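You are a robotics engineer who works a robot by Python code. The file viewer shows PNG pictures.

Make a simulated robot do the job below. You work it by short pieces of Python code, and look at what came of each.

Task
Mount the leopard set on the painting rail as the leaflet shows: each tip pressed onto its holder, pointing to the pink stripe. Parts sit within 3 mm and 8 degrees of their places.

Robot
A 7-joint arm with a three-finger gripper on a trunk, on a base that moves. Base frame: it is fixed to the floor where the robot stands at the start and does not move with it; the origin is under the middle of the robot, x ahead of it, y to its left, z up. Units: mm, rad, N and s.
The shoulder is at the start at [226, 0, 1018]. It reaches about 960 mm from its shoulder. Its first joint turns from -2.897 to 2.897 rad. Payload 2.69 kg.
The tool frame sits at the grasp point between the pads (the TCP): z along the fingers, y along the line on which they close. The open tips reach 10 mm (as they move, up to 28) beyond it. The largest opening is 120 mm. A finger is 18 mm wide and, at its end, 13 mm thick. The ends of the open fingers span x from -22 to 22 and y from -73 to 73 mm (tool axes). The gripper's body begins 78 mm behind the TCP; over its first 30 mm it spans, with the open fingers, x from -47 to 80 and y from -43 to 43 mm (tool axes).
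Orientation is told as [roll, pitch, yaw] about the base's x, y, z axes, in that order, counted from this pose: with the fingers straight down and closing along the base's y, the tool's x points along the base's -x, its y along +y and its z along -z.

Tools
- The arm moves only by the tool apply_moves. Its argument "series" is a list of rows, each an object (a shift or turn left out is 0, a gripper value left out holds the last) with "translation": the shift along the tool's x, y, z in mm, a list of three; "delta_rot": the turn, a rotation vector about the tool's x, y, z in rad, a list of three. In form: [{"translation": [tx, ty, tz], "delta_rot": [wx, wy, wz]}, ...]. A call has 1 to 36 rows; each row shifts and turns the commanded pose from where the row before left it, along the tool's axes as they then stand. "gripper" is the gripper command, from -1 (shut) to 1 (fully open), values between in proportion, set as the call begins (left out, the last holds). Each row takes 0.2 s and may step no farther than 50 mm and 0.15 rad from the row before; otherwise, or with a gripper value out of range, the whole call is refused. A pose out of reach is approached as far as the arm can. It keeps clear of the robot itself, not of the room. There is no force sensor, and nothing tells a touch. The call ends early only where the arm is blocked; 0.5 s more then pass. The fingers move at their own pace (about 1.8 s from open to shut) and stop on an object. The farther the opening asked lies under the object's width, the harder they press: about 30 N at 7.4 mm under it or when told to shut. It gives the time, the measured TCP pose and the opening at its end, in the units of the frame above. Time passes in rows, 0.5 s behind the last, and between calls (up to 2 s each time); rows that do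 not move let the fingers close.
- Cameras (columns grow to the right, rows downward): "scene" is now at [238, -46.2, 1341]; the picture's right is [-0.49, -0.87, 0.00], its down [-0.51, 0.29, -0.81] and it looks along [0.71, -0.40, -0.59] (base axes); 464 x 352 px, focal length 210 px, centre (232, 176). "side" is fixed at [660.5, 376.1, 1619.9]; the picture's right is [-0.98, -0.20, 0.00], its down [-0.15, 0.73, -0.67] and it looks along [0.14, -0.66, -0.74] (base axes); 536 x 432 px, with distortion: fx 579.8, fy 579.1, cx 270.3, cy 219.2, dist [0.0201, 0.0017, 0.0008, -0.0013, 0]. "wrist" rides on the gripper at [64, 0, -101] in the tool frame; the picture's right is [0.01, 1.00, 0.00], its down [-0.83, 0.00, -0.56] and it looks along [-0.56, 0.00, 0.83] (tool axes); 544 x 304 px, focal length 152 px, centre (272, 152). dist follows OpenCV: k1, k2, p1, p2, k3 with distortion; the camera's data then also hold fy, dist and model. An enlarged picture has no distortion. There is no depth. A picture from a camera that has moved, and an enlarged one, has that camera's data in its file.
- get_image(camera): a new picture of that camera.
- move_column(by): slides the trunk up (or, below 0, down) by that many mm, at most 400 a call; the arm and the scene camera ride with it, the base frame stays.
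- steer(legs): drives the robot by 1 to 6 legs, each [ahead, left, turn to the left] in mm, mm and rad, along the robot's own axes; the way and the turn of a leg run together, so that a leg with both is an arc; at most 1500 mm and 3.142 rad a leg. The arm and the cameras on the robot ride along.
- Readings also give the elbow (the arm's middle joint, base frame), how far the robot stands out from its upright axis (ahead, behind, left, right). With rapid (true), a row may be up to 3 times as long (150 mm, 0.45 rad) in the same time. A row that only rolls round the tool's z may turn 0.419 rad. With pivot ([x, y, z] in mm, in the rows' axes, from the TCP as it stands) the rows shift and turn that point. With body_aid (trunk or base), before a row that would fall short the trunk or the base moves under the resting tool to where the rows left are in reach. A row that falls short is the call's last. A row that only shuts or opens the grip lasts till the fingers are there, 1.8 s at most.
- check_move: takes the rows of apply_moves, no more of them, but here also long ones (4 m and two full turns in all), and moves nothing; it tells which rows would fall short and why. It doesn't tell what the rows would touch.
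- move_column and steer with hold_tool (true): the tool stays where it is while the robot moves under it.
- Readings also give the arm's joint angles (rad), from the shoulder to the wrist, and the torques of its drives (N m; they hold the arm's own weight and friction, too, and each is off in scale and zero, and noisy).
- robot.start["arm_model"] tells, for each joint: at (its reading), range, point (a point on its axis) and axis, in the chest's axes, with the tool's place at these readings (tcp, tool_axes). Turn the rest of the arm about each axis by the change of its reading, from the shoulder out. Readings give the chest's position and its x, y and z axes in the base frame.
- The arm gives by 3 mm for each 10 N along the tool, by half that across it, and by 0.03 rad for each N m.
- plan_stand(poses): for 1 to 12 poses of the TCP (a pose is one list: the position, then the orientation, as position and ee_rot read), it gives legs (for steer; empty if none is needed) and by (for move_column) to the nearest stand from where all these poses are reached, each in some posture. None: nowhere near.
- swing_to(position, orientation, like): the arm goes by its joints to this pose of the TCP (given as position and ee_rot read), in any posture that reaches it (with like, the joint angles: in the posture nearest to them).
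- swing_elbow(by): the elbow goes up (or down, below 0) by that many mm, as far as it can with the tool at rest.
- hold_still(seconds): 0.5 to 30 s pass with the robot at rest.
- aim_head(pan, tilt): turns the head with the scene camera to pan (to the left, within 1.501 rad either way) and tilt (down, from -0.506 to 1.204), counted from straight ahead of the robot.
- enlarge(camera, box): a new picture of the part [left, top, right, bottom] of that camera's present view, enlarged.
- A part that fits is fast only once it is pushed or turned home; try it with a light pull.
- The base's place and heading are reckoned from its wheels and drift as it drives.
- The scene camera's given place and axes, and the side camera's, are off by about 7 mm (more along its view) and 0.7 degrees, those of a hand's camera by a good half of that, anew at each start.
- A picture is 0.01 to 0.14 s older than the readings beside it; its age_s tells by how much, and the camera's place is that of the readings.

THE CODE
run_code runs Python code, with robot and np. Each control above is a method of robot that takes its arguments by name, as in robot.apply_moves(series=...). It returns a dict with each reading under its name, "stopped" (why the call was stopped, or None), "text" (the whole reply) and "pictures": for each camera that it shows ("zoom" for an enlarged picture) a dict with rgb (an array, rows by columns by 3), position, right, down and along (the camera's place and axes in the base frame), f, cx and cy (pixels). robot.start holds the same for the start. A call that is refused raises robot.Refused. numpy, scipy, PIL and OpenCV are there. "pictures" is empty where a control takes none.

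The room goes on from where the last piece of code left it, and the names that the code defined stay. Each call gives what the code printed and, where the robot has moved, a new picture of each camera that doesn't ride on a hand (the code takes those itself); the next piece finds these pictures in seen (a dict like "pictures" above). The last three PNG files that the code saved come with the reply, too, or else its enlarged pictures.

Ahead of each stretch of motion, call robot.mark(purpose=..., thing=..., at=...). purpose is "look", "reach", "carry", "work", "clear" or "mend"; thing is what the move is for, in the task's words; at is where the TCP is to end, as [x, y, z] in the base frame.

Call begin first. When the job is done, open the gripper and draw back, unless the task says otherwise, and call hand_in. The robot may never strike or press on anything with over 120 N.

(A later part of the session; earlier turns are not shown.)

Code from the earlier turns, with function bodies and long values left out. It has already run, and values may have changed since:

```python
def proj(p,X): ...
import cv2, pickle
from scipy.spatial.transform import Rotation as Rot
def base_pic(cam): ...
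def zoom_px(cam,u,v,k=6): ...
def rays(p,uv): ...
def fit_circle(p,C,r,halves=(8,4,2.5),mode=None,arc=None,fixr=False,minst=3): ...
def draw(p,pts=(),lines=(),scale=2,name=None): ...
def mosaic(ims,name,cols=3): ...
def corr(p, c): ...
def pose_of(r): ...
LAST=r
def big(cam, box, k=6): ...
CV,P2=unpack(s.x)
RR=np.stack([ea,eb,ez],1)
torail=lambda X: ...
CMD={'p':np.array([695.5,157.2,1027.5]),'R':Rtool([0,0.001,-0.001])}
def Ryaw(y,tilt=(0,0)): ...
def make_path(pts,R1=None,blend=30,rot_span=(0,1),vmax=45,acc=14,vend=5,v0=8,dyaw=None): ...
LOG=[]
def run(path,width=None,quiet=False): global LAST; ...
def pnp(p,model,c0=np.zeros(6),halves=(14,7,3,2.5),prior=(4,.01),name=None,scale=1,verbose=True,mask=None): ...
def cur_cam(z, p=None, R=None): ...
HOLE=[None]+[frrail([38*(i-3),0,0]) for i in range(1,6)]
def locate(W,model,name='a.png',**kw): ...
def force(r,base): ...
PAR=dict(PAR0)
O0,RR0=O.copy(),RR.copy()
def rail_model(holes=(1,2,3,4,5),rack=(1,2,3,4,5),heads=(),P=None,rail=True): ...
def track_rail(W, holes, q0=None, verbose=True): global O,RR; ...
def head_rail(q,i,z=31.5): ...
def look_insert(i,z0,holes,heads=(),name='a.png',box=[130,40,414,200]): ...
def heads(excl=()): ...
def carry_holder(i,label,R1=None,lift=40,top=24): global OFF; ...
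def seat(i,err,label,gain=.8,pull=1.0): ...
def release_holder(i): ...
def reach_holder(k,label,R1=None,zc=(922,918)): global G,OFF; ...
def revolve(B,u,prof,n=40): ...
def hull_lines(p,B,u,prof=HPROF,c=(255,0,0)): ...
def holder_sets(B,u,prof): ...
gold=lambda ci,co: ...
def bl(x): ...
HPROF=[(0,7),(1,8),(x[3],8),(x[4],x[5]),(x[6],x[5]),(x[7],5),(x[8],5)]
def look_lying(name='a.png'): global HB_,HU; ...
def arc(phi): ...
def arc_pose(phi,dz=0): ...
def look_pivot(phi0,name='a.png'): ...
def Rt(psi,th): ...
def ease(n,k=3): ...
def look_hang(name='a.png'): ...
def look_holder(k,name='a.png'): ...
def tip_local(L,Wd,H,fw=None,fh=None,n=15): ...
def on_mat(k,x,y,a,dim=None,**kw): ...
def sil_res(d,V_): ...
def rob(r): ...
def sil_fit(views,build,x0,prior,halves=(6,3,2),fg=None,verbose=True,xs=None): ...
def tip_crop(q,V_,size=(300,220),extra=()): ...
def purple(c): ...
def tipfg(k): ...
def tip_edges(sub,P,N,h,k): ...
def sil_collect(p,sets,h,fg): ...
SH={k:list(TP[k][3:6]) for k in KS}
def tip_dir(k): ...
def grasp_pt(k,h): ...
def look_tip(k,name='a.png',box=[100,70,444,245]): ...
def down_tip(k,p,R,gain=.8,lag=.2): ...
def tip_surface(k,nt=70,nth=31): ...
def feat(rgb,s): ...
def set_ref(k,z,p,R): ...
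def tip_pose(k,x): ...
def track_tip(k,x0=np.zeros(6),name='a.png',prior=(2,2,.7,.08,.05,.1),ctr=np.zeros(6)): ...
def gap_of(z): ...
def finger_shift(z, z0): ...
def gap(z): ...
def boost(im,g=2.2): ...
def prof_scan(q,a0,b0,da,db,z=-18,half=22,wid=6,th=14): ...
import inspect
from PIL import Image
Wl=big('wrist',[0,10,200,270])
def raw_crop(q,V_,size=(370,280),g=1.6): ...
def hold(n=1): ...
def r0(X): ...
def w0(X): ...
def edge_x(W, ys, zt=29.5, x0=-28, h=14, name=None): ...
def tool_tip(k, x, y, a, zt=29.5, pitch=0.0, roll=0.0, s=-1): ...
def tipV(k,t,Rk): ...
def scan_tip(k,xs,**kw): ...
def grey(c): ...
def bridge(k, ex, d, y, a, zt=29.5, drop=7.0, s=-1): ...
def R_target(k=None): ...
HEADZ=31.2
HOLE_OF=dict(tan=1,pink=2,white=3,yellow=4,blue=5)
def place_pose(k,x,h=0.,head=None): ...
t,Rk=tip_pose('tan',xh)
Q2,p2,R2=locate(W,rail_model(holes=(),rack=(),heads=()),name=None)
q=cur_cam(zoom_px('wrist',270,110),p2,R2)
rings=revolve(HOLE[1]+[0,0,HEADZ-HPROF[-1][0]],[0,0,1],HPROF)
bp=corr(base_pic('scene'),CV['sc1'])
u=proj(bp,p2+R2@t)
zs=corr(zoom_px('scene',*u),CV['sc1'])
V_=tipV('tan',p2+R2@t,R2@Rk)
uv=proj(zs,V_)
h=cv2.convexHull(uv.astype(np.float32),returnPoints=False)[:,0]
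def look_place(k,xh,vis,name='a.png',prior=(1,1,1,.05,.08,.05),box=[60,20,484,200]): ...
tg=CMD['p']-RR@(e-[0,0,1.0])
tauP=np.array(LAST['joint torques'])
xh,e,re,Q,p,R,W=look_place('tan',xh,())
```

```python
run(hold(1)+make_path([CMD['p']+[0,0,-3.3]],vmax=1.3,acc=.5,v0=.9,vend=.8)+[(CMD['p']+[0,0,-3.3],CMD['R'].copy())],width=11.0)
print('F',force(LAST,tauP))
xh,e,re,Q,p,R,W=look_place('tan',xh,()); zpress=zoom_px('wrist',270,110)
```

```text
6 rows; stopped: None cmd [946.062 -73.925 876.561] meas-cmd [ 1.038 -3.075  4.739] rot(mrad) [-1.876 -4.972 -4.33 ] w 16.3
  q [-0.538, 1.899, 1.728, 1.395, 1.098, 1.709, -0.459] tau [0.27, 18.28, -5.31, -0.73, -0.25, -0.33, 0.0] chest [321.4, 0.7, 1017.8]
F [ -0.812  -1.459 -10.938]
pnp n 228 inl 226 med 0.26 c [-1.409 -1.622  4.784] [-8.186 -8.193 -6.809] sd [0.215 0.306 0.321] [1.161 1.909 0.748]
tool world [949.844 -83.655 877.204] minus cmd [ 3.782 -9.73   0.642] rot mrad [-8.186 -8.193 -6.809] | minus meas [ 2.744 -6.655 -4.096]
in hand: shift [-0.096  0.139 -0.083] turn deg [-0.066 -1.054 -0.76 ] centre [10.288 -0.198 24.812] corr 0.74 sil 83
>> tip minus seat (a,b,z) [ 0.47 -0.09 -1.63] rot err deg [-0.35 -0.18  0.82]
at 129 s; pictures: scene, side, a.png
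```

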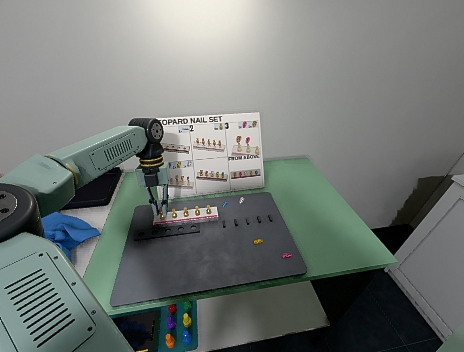

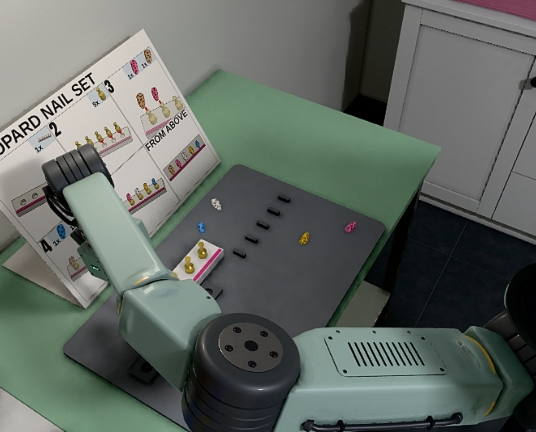

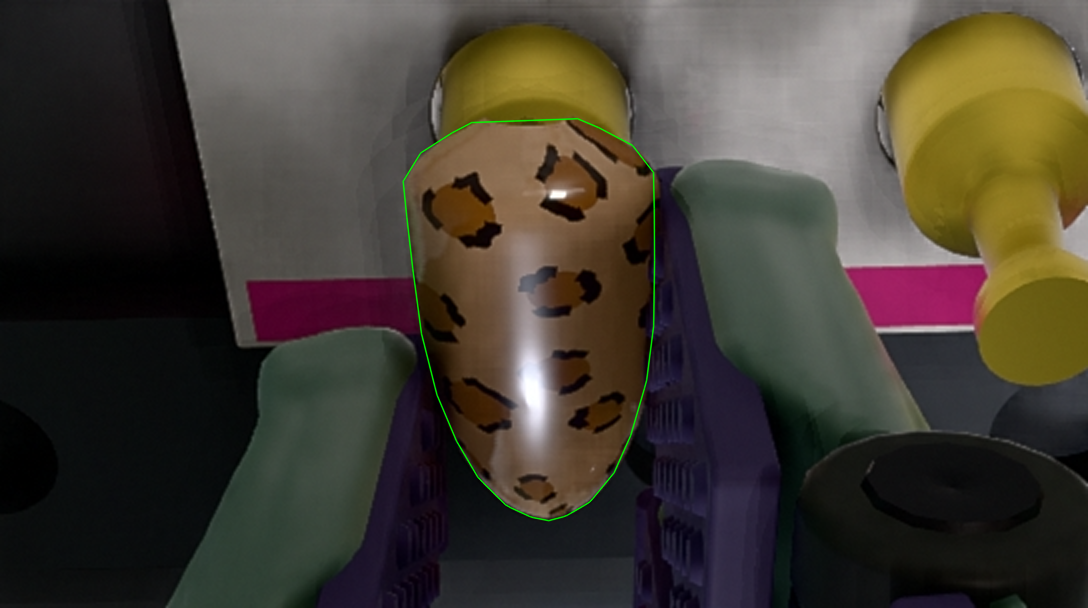

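```python
P_press=CMD['p'].copy()
run(make_path([CMD['p']+[0,0,4.7+3]],vmax=2.5,acc=1,v0=1.5,vend=1))
print('F',force(LAST,tauP))
xh,e,re,Q,p,R,W=look_place('tan',xh,()); zpull=zoom_px('wrist',270,110)
bp=corr(base_pic('scene'),CV['sc1']); u=proj(bp,HOLE[1]+[0,0,20]); zs=zoom_px('scene',*u)
Image.fromarray(boost(zs['rgb'],1.4)).resize((1392,1056),Image.LANCZOS).save('c.png')
mosaic([cv2.resize(boost(zz['rgb'][40:220,150:480],1.4),None,fx=2.2,fy=2.2,interpolation=cv2.INTER_CUBIC) for zz in (zpress,zpull)],'a.png',2)
```

```text
5 rows; stopped: None cmd [946.062 -73.925 884.261] meas-cmd [-0.762 -2.775 -0.461] rot(mrad) [-2.429 -3.694 -5.072] w 16.3
  q [-0.539, 1.904, 1.724, 1.395, 1.091, 1.716, -0.457] tau [-0.33, 23.89, -7.97, -2.17, -0.23, 0.6, 0.0] chest [321.3, -1.1, 1017.8]
F [-0.388  0.169  0.483]
pnp n 233 inl 231 med 0.23 c [-1.792 -1.477  0.65 ] [-7.886 -6.958 -7.89 ] sd [0.219 0.301 0.315] [1.119 1.885 0.759]
tool world [949.395 -83.395 880.881] minus cmd [ 3.334 -9.47  -3.381] rot mrad [-7.886 -6.958 -7.89 ] | minus meas [ 4.095 -6.695 -2.919]
in hand: shift [-0.118  0.144 -0.026] turn deg [-0.072 -1.062 -0.764] centre [10.266 -0.193 24.87 ] corr 0.76 sil 83
>> tip minus seat (a,b,z) [ 0.38 -0.67  1.99] rot err deg [-0.43 -0.19  0.77]
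at 131 s; pictures: scene, side, c.png, a.png
```

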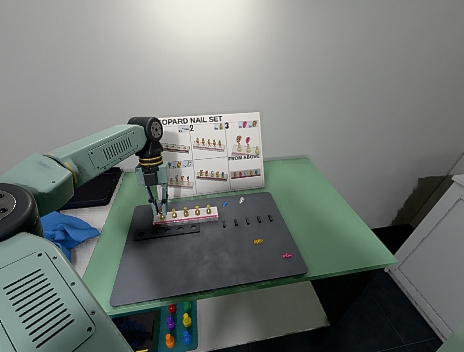

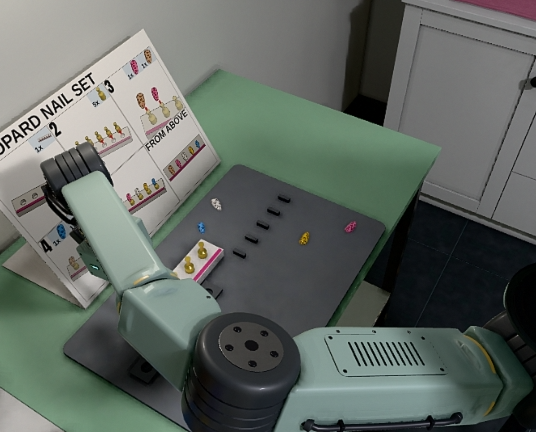

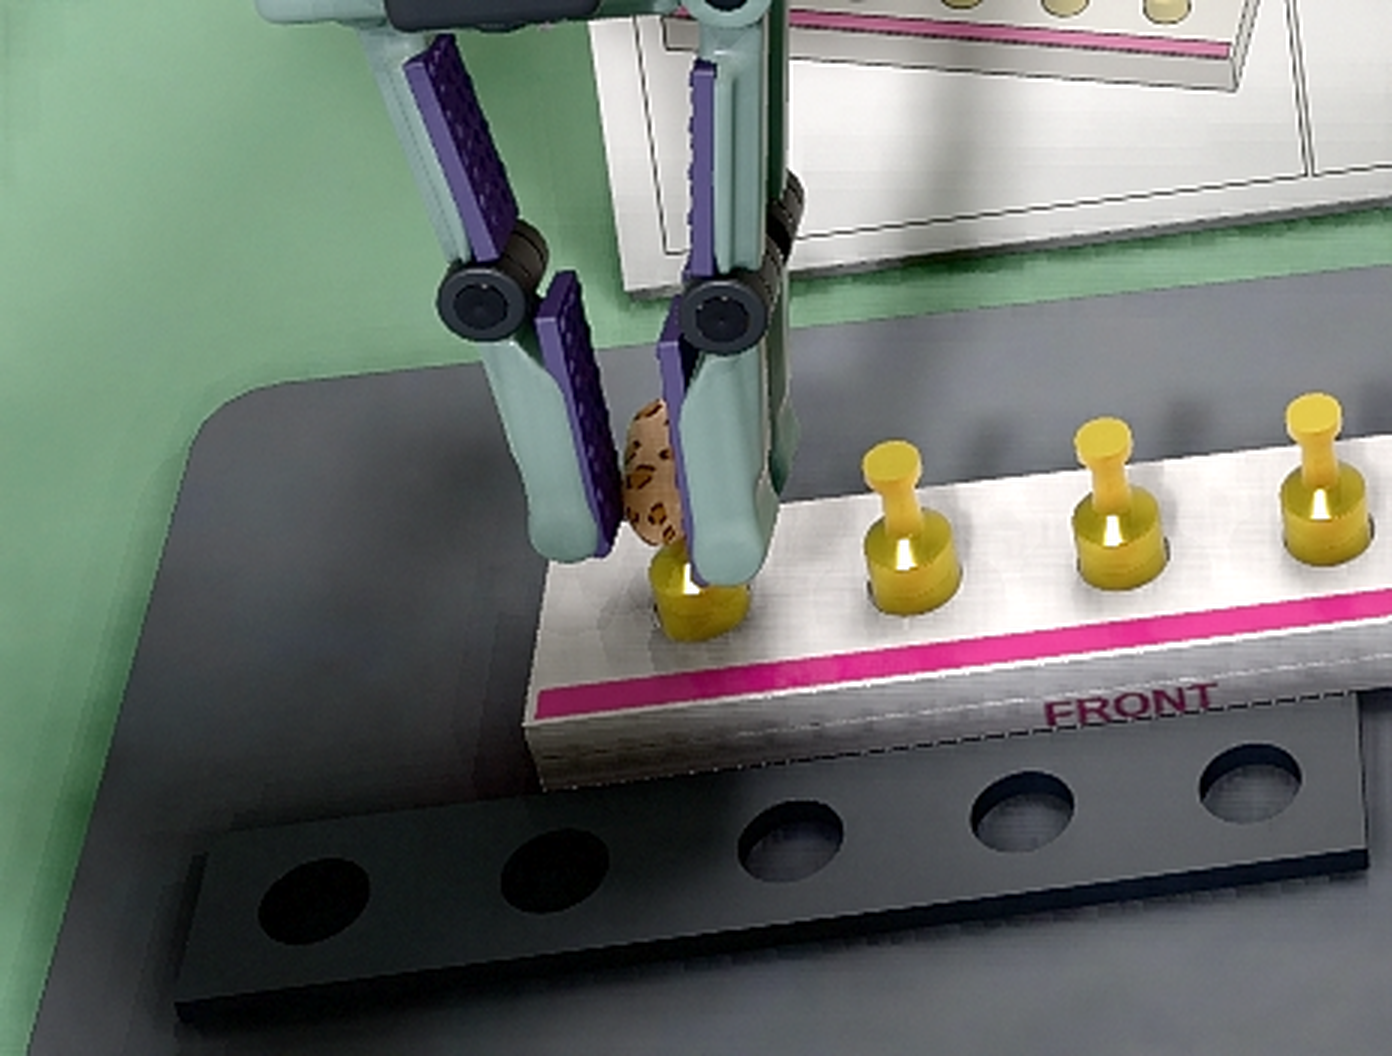

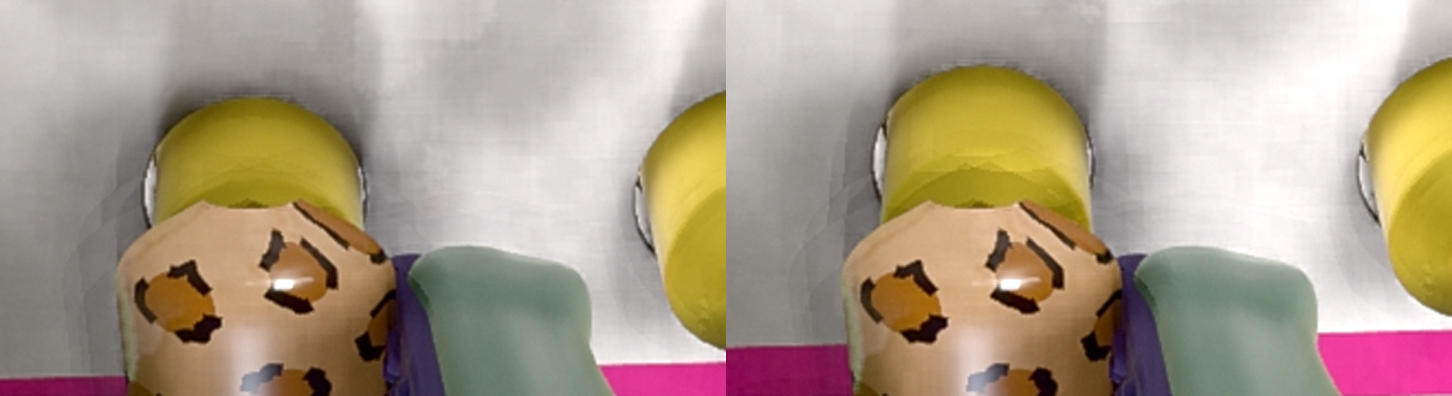

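```python
sp=base_pic('side')
z1_=zoom_px('side',186,152); z2_=zoom_px('side',140,194); z3_=zoom_px('side',158,105)
mosaic([cv2.resize(zz['rgb'],None,fx=1.4,fy=1.4,interpolation=cv2.INTER_CUBIC) for zz in (z1_,z2_,z3_)],'a.png',2)
s1=zoom_px('scene',246,175); s2=zoom_px('scene',211,175)
mosaic([cv2.resize(zz['rgb'],None,fx=1.6,fy=1.6,interpolation=cv2.INTER_CUBIC) for zz in (s1,s2)],'c.png',2)
print(Wl['position'],Wl['rgb'].shape)
for n in ['W1','W2','W3','W4','W5','W6','W7','W8','W9','W10','Wa','Wb']: print(n,globals()[n]['position'].round(0),globals()[n]['along'].round(2),globals()[n]['rgb'].shape)
```

```text
[ 979.5 -126.9  940.9] (1559, 1199, 3)
W1 [ 633.  155. 1128.] [ 0.55  0.   -0.83] (900, 1441, 3)
W2 [723. -16. 989.] [ 0.52 -0.19 -0.83] (1231, 1465, 3)
W3 [720.  -8. 948.] [ 0.52 -0.18 -0.83] (931, 1465, 3)
W4 [720.  -8. 948.] [ 0.52 -0.18 -0.83] (931, 1465, 3)
W5 [888. -60. 973.] [ 0.52 -0.18 -0.83] (1111, 1705, 3)
W6 [ 607. -185.  966.] [ 0.52 -0.18 -0.83] (931, 2066, 3)
W7 [ 609. -182.  946.] [ 0.52 -0.19 -0.83] (931, 2066, 3)
W8 [890. -60. 969.] [ 0.52 -0.19 -0.83] (840, 1705, 3)
W9 [ 864. -131.  956.] [ 0.52 -0.18 -0.83] (961, 1705, 3)
W10 [ 864. -131.  957.] [ 0.53 -0.18 -0.83] (961, 1705, 3)
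Wa [ 608. -181.  947.] [ 0.52 -0.18 -0.83] (304, 544, 3)
Wb [890. -58. 956.] [ 0.52 -0.18 -0.83] (304, 544, 3)
at 131 s; pictures: a.png, c.png
```

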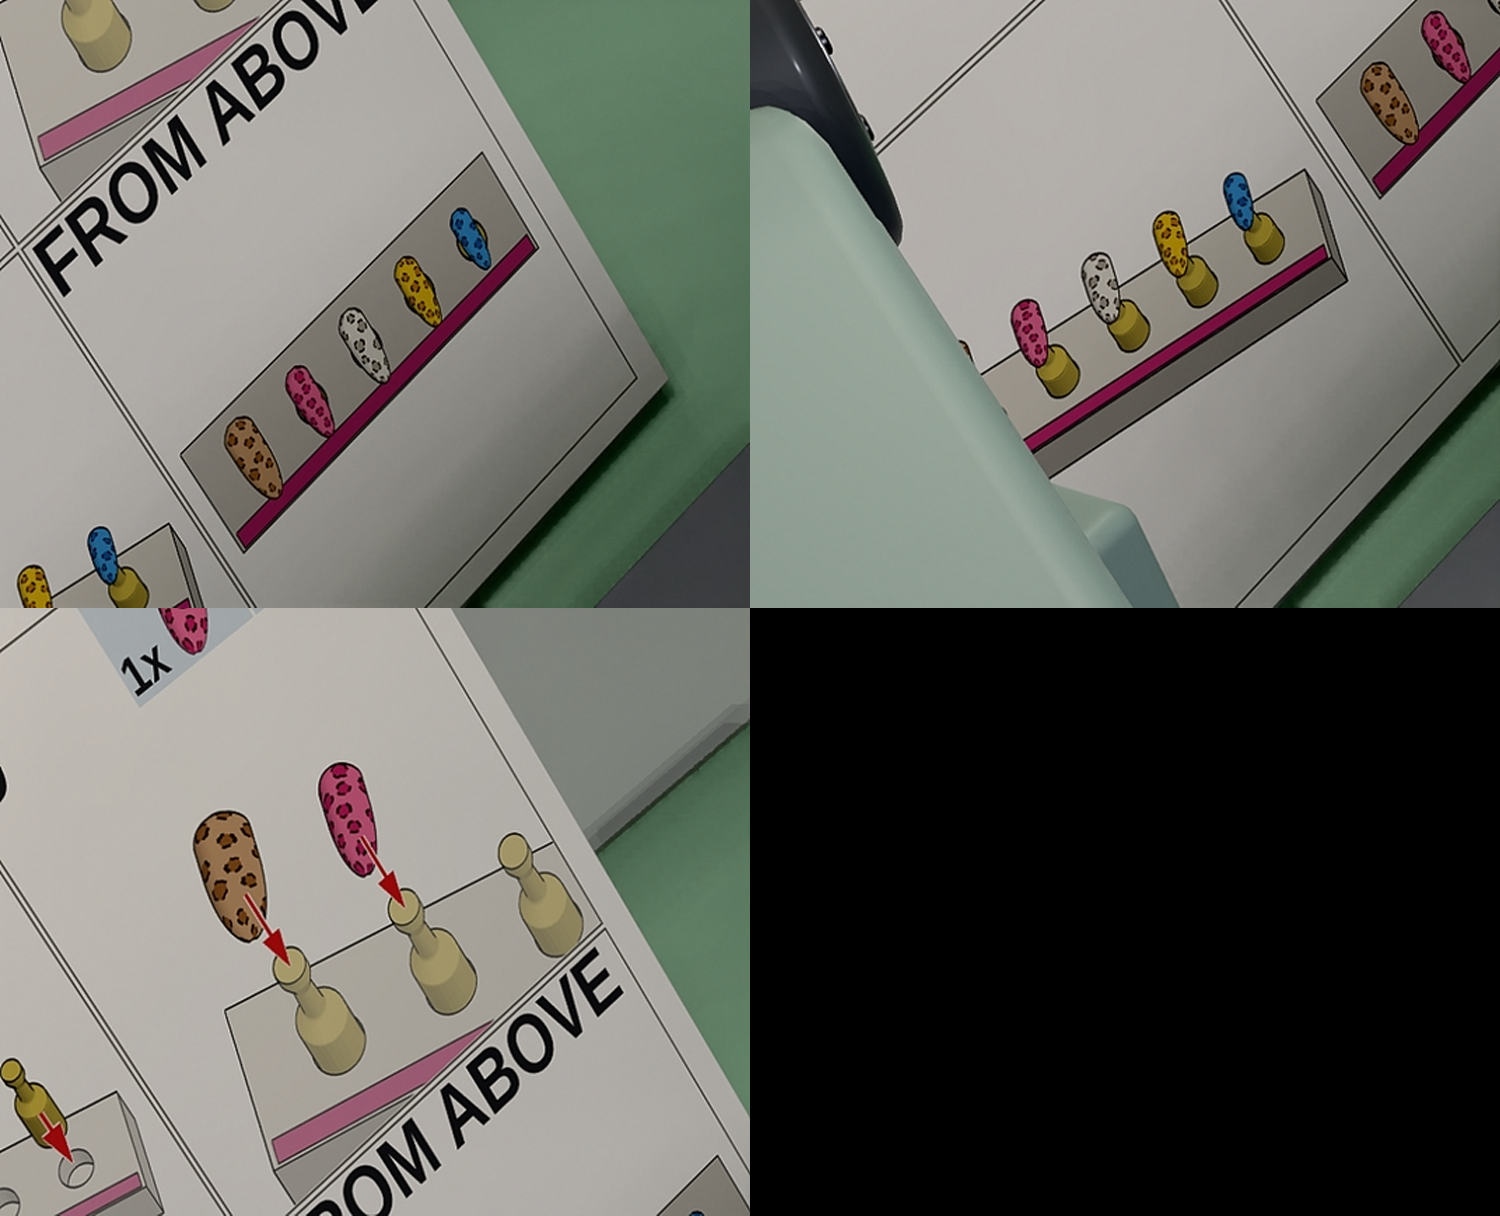

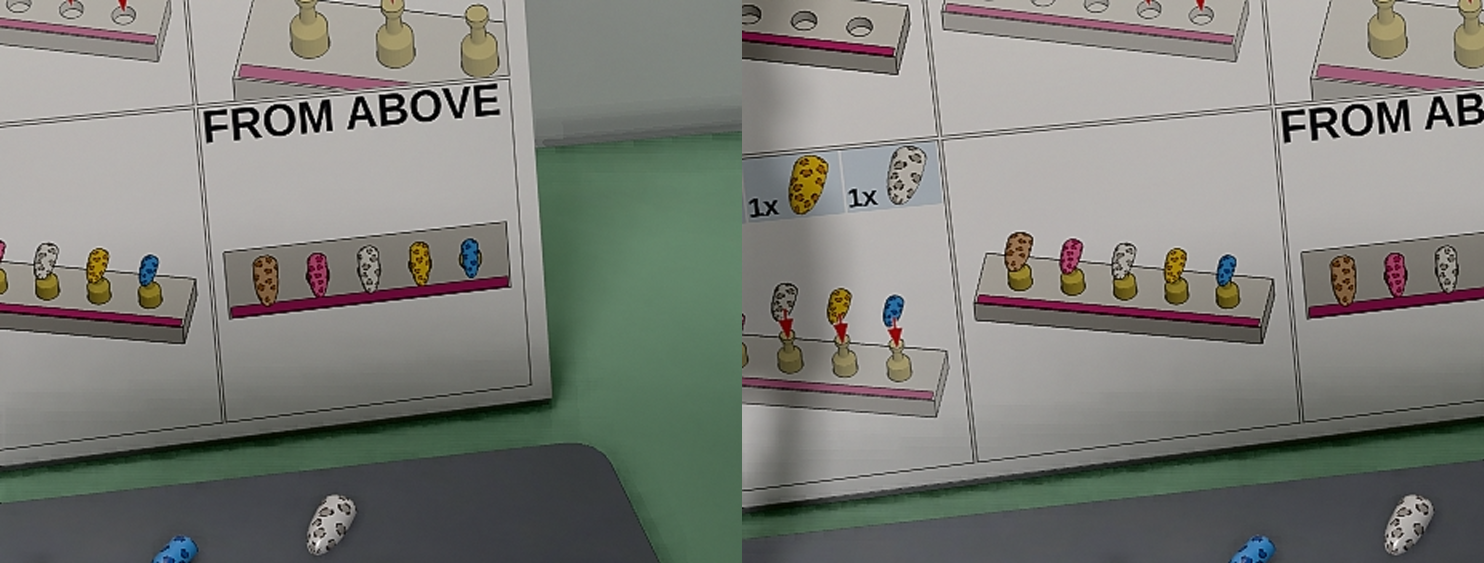

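```python
src_=np.array([[180.5,455],[483,152.5],[539,248],[245,552]],np.float32)/1.4-.5
S_=7; dst_=np.array([[-105,24],[105,24],[105,-24],[-105,-24]],np.float32)*[S_,-S_]+[750,200]
Hm=cv2.getPerspectiveTransform(src_,dst_.astype(np.float32)); im=boost(cv2.warpPerspective(z1_['rgb'],Hm,(1500,400),flags=cv2.INTER_CUBIC),1.4)
im=np.ascontiguousarray(im)
for k,i in HOLE_OF.items():
    V_=tip_local(*SH[k]); uv=np.stack([V_[:,1]+38*(i-3),V_[:,0]],1)*S_+[750,200]; h=cv2.convexHull(uv.astype(np.float32),returnPoints=False)[:,0]
    cv2.polylines(im,[np.round(uv[h]*16).astype(np.int32)],True,(0,255,0),1,cv2.LINE_AA,4)
Image.fromarray(im).save('a.png')
```

```text
at 131 s; pictures: a.png
```

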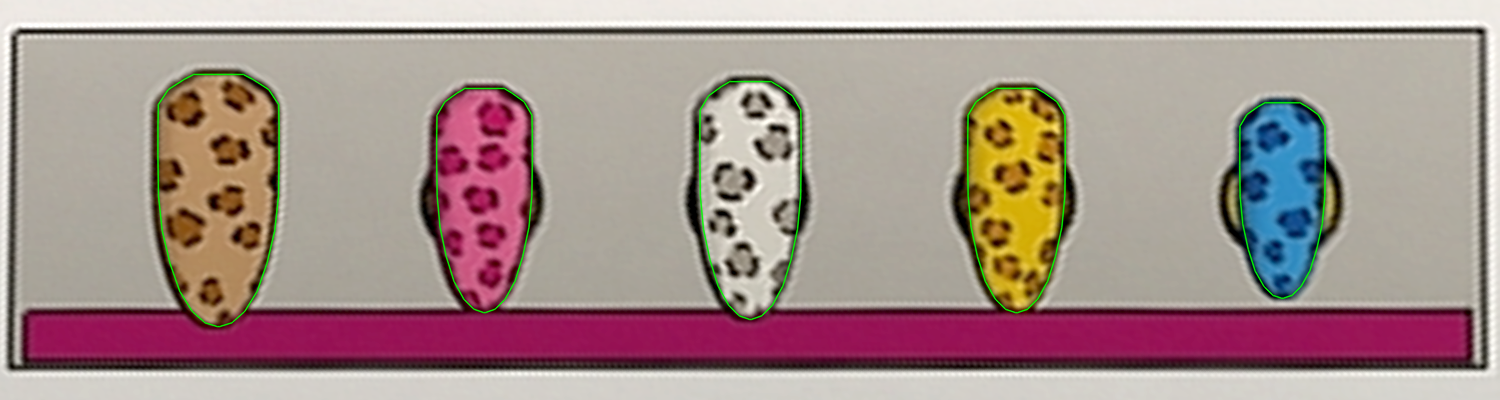

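```python
ql=cur_cam(Wl,np.array([1027.248,-84.862,835.937]),Rot.from_rotvec([5.5e-3,-.65e-3,-6e-3]).as_matrix()@Ryaw(np.arctan2(.718,.696)))
def leaf_pt(q,uv,b0=111,lean=np.radians(30)):
    P0_=w0([0,b0,-26]); up=RR0@[0,np.sin(lean),np.cos(lean)]; n=np.cross(RR0[:,0],up); d=rays(q,np.asarray(uv,float))
    X=q['position']+d*(((P0_-q['position'])@n)/(d@n))[...,None]; return np.stack([(X-P0_)@RR0[:,0],(X-P0_)@up],-1)
def leaf_img(q,a0,a1,u0,u1,S_=10,b0=111,lean=np.radians(30)):
    P0_=w0([0,b0,-26]); up=RR0@[0,np.sin(lean),np.cos(lean)]
    A_,U_=np.meshgrid(np.arange(a0,a1,1/S_),np.arange(u1,u0,-1/S_)); uv=proj(q,P0_+A_[...,None]*RR0[:,0]+U_[...,None]*up)
    return cv2.remap(q['rgb'],(uv[...,0]-.5).astype(np.float32),(uv[...,1]-.5).astype(np.float32),cv2.INTER_CUBIC)
pts_=leaf_pt(ql,[[934,1128],[1110,1036],[1150,998],[553,697],[357,470],[122,193]]); print(pts_, np.diff(pts_[3:],axis=0))
a0_,a1_,u0_,u1_=pts_[:,0].min()-4,pts_[:,0].max()+10,pts_[:,1].min()-12,pts_[:,1].max()+26; S_=12
IL=leaf_img(ql,a0_,a1_,u0_,u1_,S_); Image.fromarray(boost(IL,1.2)).save('a.png'); print(IL.shape,a0_,u1_)
```

```text
[[-86.215  81.622]
 [-93.182  61.812]
 [-93.279  54.913]
 [-31.66   72.66 ]
 [-11.136  69.049]
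 [  9.124  65.292]] [[20.524 -3.611]
 [20.26  -3.757]]
(777, 1397, 3) -97.2793717057913 107.62185628296056
at 131 s; pictures: a.png
```

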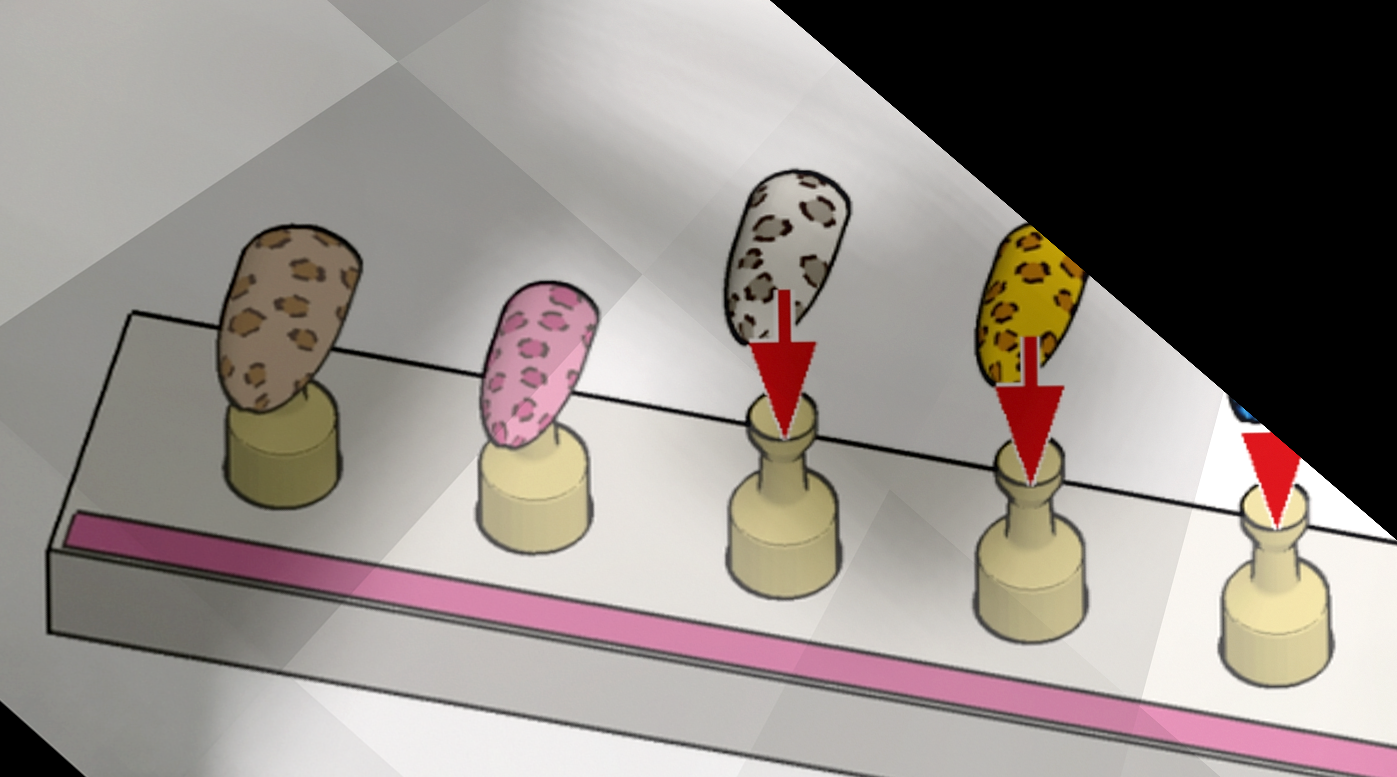

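```python
print(PAR)
Wn=big('wrist',[60,20,484,200]); Qw,p,R=locate(Wn,rail_model(holes=(),rack=(),heads=()),name=None)
Sb=big('scene',[150,195,230,245]); Sb=corr(Sb,CV['sc1'])
Qs,c_=pnp(Sb,rail_model(holes=(),rack=(1,2,3,4,5),heads=()),name='b.png',scale=3,prior=(3,.006),halves=(8,5,3,2.5))
def head_ray(q,i,z):
    C,r_,e,E=fit_circle(q,HOLE[i]+[0,0,z],5,halves=(5,3,2),fixr=False); return q['position'],(C-q['position'])/np.linalg.norm(C-q['position']),r_,e,E
def tri_rays(Rs):
    A=sum(np.eye(3)-np.outer(d,d) for o,d in Rs); b=sum((np.eye(3)-np.outer(d,d))@o for o,d in Rs); X=np.linalg.solve(A,b)
    return X,[np.linalg.norm(np.cross(X-o,d)) for o,d in Rs]
pts=[]
for i in (2,3,4,5):
    a=head_ray(Qw,i,30.6); b=head_ray(Qs,i,30.6); X,e=tri_rays([a[:2],b[:2]]); pts.append((b[4],(255,0,0)))
    print(i,(torail(X)-[38*(i-3),0,0]).round(2),np.round(e,2),'r',round(a[2],2),round(b[2],2))
draw(Qs,pts=pts,scale=3,name='a.png')
```

```text
{'bb': np.float64(24.02631345621755), 'bs': np.float64(-15.941680106649702), 'al': np.float64(-104.90132408054524), 'ar': np.float64(104.86284585589843), 'rh': np.float64(8.566582966345633), 'ka': np.float64(-59.212333610699424), 'kb': np.float64(-46.613398462099916), 'kz': np.float64(-12.282732179357938), 'kth': np.float64(0.0005964585258525068), 'rk': np.float64(9.05299061783693)}
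pnp n 231 inl 229 med 0.23 c [-1.775 -1.449  0.62 ] [-7.981 -6.795 -7.8  ] sd [0.218 0.302 0.316] [1.13  1.879 0.76 ]
tool world [949.396 -83.382 880.86 ] minus cmd [ 3.335 -9.457 -3.401] rot mrad [-7.981 -6.795 -7.8  ] | minus meas [ 4.096 -6.682 -2.94 ]
pnp n 423 inl 423 med 0.08 c [1.027 3.668 0.618] [-4.258  2.09  -6.847] sd [0.838 1.203 0.904] [1.311 1.621 1.134]
2 [ 0.01  0.27 31.02] [0.04 0.04] r 4.96 5.01
3 [-0.54  0.14 31.02] [0.06 0.06] r 4.95 5.0
4 [-0.58  0.37 31.01] [0.04 0.04] r 4.95 5.03
5 [-0.78 -0.12 31.05] [0.02 0.02] r 4.99 5.05
at 131 s; pictures: b.png, a.png
```

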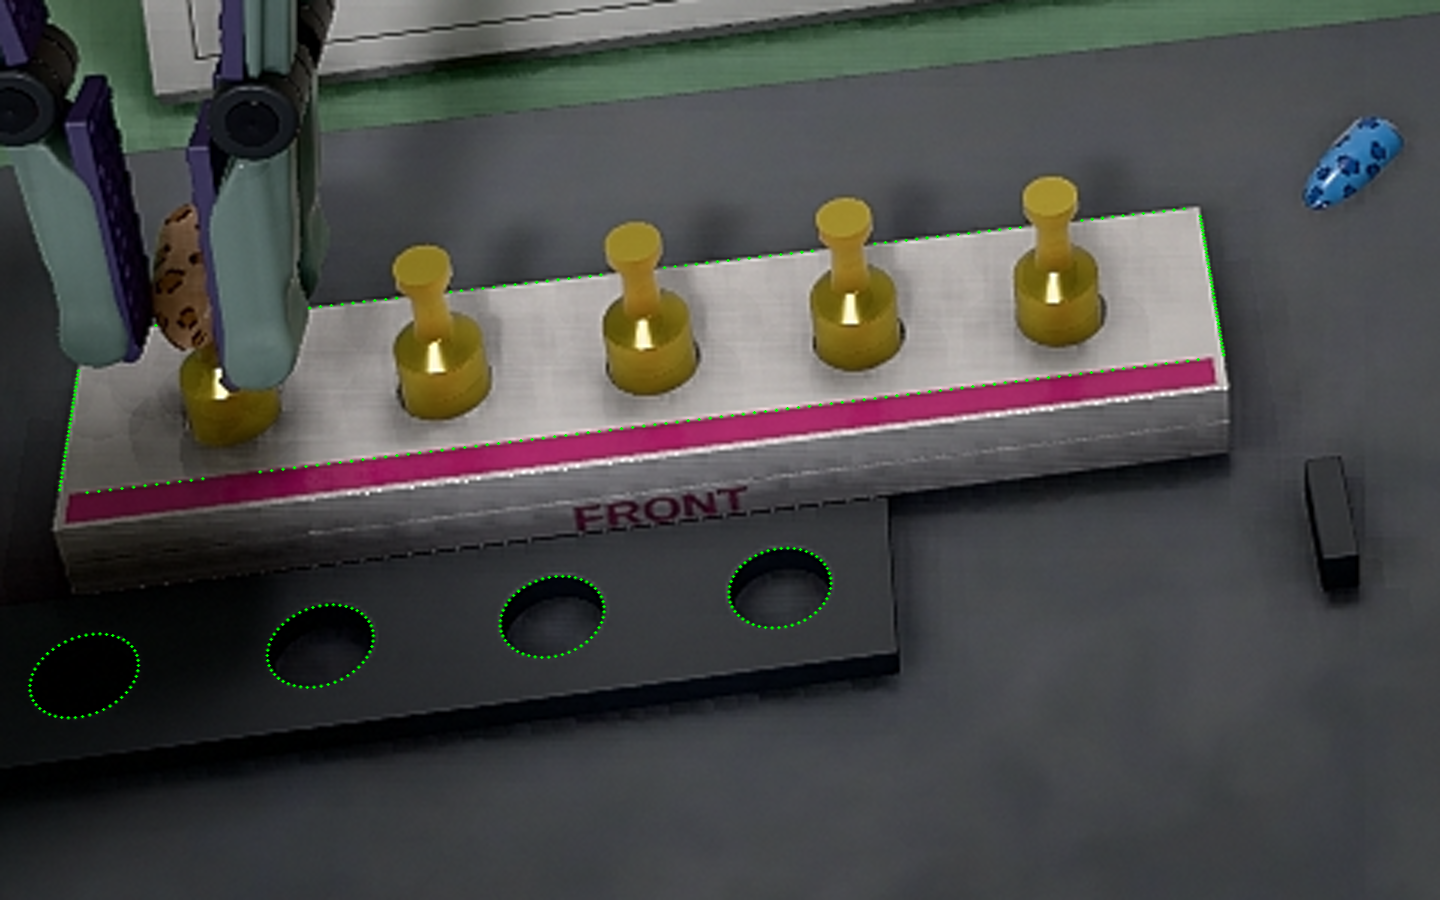

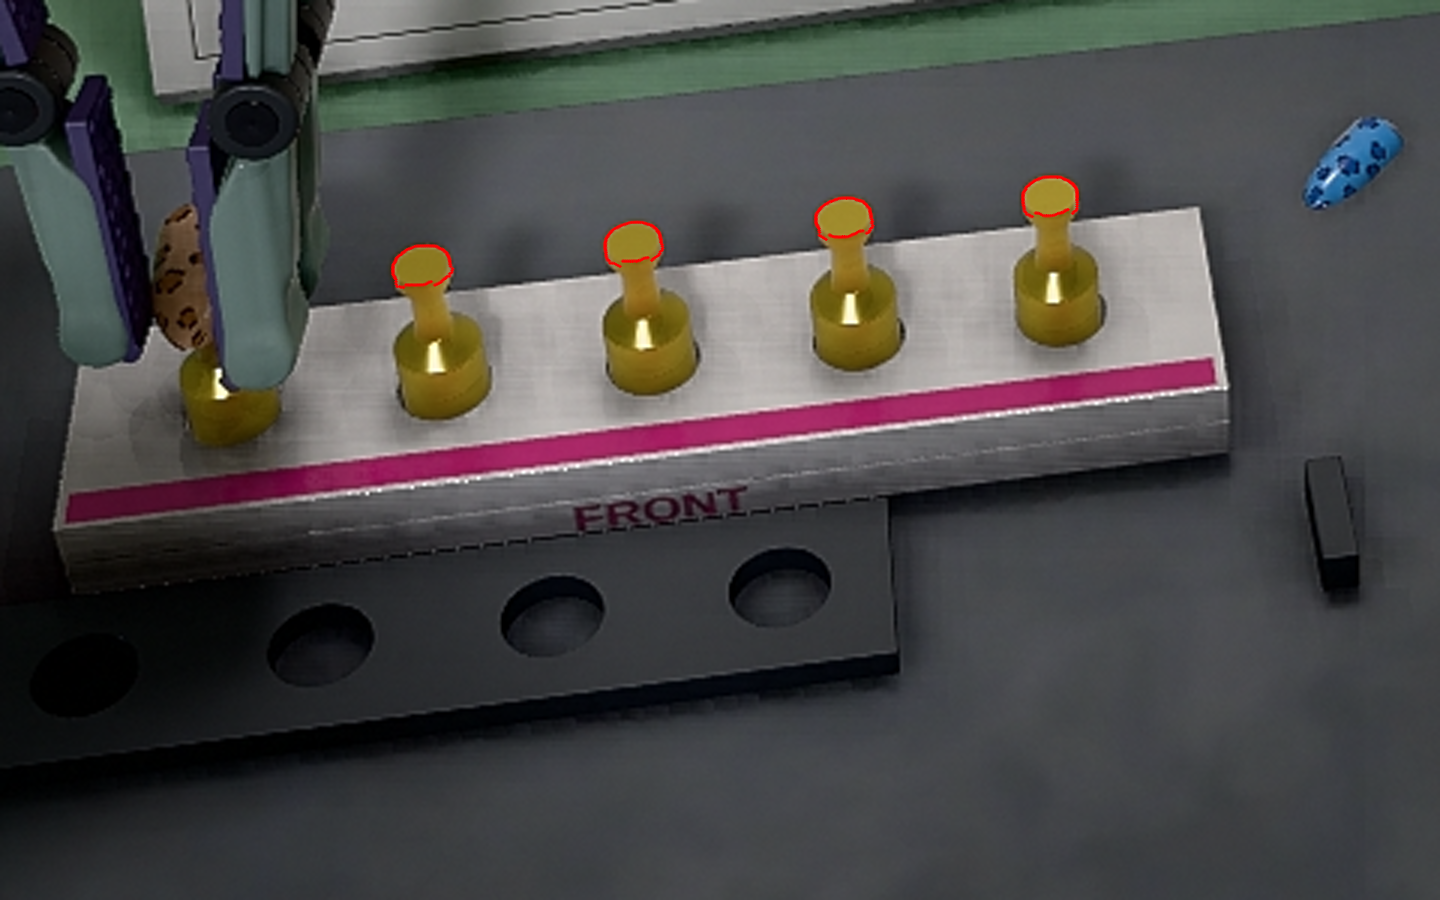

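```python
print(LOG[0][1].keys())
for j,(c,r) in enumerate(LOG):
    pr=r0(c['p']+[4,-8,-3.4]); pm=pose_of(r)[0]
    print(j,round(r.get('time',r.get('t',0)),1) if not isinstance(r.get('time',0),str) else '',pr.round(1),'dz',round(pm[2]-c['p'][2],1),'w',r['gripper_width'],'tau2,3',r['joint torques'][1:4])
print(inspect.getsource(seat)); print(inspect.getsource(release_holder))
```

```text
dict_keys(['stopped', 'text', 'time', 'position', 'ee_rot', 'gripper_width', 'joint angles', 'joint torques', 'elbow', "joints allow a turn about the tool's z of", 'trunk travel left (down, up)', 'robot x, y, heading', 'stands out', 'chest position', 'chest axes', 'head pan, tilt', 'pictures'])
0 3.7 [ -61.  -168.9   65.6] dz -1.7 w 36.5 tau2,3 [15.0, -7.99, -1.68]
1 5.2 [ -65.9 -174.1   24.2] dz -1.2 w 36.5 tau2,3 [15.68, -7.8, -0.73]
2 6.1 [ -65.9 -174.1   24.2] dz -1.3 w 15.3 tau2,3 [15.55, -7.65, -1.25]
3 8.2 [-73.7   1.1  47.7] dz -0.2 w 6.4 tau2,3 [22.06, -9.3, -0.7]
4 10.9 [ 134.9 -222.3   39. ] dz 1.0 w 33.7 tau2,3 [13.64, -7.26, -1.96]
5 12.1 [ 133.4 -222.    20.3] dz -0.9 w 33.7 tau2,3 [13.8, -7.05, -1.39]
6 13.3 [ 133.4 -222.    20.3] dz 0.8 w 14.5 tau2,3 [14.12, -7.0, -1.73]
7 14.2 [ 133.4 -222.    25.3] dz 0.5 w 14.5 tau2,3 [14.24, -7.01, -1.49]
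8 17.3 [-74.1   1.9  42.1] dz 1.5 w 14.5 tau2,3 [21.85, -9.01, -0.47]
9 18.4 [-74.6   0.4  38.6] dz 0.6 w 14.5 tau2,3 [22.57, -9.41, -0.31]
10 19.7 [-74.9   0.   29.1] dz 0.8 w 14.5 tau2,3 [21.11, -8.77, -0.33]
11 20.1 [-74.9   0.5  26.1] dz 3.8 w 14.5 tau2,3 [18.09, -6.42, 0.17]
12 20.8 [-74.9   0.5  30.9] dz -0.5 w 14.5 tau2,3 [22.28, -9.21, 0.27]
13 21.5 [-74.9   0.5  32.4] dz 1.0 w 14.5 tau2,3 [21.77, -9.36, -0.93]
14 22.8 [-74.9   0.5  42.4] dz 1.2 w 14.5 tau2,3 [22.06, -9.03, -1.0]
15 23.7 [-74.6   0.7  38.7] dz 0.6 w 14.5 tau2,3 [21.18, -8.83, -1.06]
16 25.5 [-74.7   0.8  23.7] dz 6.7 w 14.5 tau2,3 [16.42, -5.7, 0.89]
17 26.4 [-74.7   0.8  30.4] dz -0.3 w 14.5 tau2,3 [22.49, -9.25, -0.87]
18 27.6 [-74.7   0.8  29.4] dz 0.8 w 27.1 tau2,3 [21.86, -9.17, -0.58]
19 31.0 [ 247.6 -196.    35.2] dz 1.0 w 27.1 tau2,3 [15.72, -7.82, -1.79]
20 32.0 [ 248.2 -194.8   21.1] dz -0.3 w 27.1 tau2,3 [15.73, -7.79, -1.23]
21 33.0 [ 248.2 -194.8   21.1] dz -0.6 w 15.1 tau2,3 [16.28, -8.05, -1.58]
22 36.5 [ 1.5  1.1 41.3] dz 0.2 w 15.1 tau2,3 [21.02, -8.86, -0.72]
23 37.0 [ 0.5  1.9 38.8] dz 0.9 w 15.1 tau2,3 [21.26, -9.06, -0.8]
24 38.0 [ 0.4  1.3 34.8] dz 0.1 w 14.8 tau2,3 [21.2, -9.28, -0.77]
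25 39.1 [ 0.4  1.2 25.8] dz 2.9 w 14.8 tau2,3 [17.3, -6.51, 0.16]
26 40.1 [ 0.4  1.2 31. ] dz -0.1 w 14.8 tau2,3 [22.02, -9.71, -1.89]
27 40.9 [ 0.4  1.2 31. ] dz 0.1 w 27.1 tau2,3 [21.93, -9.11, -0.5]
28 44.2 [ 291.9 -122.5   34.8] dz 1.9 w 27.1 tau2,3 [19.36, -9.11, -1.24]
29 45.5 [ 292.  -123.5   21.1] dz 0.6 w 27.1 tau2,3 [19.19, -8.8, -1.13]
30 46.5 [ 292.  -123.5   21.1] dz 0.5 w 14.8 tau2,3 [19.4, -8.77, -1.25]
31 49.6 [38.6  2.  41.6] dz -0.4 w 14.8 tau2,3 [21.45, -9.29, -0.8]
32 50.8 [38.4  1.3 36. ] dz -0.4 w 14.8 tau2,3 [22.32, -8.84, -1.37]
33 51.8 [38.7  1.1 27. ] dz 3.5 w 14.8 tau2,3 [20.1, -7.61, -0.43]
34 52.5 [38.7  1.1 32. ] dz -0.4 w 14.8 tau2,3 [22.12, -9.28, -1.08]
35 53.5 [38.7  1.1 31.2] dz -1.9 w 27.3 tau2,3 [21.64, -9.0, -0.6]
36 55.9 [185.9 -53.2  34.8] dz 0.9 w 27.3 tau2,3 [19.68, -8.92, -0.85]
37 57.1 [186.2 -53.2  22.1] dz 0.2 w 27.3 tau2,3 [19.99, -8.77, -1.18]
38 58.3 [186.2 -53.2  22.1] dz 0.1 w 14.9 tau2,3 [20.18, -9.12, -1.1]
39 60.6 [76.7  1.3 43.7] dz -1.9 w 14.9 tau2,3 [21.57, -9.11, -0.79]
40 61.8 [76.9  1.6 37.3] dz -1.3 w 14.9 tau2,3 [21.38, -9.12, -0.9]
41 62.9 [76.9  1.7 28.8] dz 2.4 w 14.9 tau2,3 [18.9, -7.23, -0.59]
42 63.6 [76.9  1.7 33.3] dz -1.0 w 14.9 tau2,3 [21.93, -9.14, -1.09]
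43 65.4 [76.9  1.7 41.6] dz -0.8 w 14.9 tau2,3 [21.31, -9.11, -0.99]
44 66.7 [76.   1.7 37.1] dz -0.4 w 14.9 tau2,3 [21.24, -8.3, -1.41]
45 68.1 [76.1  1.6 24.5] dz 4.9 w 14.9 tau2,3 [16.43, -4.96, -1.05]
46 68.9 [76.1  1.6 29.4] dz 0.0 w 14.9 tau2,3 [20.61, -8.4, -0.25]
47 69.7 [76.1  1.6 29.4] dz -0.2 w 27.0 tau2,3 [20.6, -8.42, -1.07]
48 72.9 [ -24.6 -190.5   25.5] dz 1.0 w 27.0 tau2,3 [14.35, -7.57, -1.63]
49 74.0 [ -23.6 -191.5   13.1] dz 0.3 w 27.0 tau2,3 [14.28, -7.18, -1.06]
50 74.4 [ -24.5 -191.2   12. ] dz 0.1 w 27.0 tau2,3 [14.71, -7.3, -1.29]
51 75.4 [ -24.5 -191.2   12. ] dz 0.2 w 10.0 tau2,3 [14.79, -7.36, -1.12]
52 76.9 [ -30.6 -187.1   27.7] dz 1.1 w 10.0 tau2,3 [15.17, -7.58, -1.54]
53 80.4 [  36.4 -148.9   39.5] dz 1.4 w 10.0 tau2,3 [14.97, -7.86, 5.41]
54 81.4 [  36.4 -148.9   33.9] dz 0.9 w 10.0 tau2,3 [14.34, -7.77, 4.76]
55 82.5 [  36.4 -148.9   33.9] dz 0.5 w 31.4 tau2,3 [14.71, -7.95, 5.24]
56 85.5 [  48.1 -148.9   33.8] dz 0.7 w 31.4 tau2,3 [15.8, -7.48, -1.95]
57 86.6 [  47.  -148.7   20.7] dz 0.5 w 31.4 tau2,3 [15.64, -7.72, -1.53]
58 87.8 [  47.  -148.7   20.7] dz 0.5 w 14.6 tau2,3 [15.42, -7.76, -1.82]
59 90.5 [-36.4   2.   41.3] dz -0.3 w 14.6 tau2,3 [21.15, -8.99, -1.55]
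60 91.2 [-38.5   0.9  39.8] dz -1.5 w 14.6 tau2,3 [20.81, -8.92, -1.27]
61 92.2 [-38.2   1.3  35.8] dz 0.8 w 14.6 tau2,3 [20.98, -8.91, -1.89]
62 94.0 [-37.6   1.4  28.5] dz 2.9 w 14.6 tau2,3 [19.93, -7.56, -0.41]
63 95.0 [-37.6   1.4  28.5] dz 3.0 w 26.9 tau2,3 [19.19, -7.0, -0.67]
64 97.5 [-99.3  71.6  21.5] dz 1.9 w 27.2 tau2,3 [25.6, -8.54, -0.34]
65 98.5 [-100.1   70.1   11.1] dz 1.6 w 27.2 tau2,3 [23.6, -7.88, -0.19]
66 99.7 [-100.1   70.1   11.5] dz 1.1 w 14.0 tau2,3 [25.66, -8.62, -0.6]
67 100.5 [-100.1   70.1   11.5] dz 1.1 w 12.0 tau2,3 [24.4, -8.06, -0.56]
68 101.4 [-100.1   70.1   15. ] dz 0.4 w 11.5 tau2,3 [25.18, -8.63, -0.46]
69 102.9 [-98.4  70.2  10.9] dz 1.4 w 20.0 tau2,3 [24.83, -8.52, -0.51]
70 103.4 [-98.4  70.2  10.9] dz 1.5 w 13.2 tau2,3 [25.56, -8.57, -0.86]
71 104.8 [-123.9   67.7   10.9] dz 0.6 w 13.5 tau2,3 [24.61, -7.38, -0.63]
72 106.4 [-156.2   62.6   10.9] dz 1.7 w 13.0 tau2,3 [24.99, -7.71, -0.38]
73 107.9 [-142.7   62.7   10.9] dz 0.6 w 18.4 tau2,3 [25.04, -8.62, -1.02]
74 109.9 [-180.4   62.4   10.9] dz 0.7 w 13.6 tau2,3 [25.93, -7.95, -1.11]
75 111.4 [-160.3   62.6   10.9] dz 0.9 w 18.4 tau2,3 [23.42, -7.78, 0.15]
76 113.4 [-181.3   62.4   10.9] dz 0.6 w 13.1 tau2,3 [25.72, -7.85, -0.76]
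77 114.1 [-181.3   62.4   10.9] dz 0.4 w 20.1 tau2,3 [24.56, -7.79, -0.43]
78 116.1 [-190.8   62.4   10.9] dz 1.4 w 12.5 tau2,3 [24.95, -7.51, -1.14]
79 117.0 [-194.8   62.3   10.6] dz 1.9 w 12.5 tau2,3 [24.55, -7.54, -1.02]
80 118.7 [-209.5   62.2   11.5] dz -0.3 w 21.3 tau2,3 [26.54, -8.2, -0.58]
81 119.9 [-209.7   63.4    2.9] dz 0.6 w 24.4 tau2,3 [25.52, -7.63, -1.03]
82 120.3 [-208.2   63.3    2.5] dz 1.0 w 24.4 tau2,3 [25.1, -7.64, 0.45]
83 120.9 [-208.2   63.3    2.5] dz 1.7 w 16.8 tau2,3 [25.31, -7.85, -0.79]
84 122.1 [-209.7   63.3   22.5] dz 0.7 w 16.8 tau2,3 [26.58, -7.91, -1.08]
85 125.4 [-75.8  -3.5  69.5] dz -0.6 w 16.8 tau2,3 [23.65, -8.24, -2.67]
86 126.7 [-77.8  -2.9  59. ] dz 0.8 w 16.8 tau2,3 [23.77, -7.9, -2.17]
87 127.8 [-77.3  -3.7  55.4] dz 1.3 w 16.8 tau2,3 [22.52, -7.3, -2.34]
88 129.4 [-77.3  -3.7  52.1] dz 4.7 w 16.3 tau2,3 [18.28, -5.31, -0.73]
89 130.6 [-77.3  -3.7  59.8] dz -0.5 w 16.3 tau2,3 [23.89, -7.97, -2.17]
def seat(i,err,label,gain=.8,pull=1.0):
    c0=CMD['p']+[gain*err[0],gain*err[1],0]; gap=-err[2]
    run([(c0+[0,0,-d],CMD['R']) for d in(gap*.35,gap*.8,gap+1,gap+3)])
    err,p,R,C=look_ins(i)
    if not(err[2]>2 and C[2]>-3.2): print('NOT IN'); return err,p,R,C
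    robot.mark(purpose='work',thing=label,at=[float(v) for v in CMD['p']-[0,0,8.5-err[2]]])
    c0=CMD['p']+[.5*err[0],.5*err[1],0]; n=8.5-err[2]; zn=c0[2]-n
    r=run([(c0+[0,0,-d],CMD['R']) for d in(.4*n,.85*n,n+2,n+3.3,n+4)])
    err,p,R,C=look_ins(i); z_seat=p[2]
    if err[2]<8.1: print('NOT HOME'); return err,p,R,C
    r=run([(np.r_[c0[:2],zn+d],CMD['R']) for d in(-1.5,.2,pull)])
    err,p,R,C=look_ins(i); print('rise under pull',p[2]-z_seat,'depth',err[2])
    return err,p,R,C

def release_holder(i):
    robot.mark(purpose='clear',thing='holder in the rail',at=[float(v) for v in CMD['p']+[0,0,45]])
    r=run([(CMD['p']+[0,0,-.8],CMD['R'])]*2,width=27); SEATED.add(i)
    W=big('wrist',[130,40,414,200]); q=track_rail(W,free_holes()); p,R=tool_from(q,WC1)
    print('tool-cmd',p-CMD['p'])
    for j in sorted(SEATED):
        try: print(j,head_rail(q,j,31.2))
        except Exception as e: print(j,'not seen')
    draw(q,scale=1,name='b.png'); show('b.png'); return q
at 131 s; pictures: none, as the robot has not moved
```

```python
HEADZ=31.0
c0=CMD['p'].copy()
robot.mark(purpose='work',thing='tan tip',at=[float(c0[0]),float(c0[1]),871.])
run(make_path([c0+[0,0,10]],vmax=5,acc=2,v0=2.5,vend=2),quiet=True)
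c1=c0+RR@[.35,-.3,0]
run(make_path([np.r_[c1[:2],882.6]],vmax=5,acc=1.6,v0=2.5,vend=1),quiet=True); tauP=np.array(LAST['joint torques'])
xh,e,re,Q,p,R,W=look_place('tan',xh,()); zrest=zoom_px('wrist',270,110)
```

```text
4 rows; stopped: None cmd [946.062 -73.925 894.261] meas-cmd [-0.262 -0.875  0.539] rot(mrad) [-2.429 -3.694 -5.072] w 16.3
5 rows; stopped: None cmd [945.662 -74.155 882.6  ] meas-cmd [ 0.438 -1.145  0.5  ] rot(mrad) [-3.53  -1.141 -4.553] w 16.3
pnp n 233 inl 231 med 0.22 c [-2.269 -0.583  0.95 ] [-7.476 -5.316 -8.076] sd [0.217 0.294 0.312] [1.101 1.883 0.742]
tool world [948.391 -82.682 879.667] minus cmd [ 2.728 -8.527 -2.933] rot mrad [-7.476 -5.316 -8.076] | minus meas [ 2.291 -7.382 -3.433]
in hand: shift [-0.07   0.153 -0.121] turn deg [-0.08  -1.005 -0.832] centre [10.314 -0.184 24.774] corr 0.76 sil 81
>> tip minus seat (a,b,z) [ 0.06 -1.83  1.05] rot err deg [-0.47 -0.19  0.82]
at 133 s; pictures: scene, side, a.png
```

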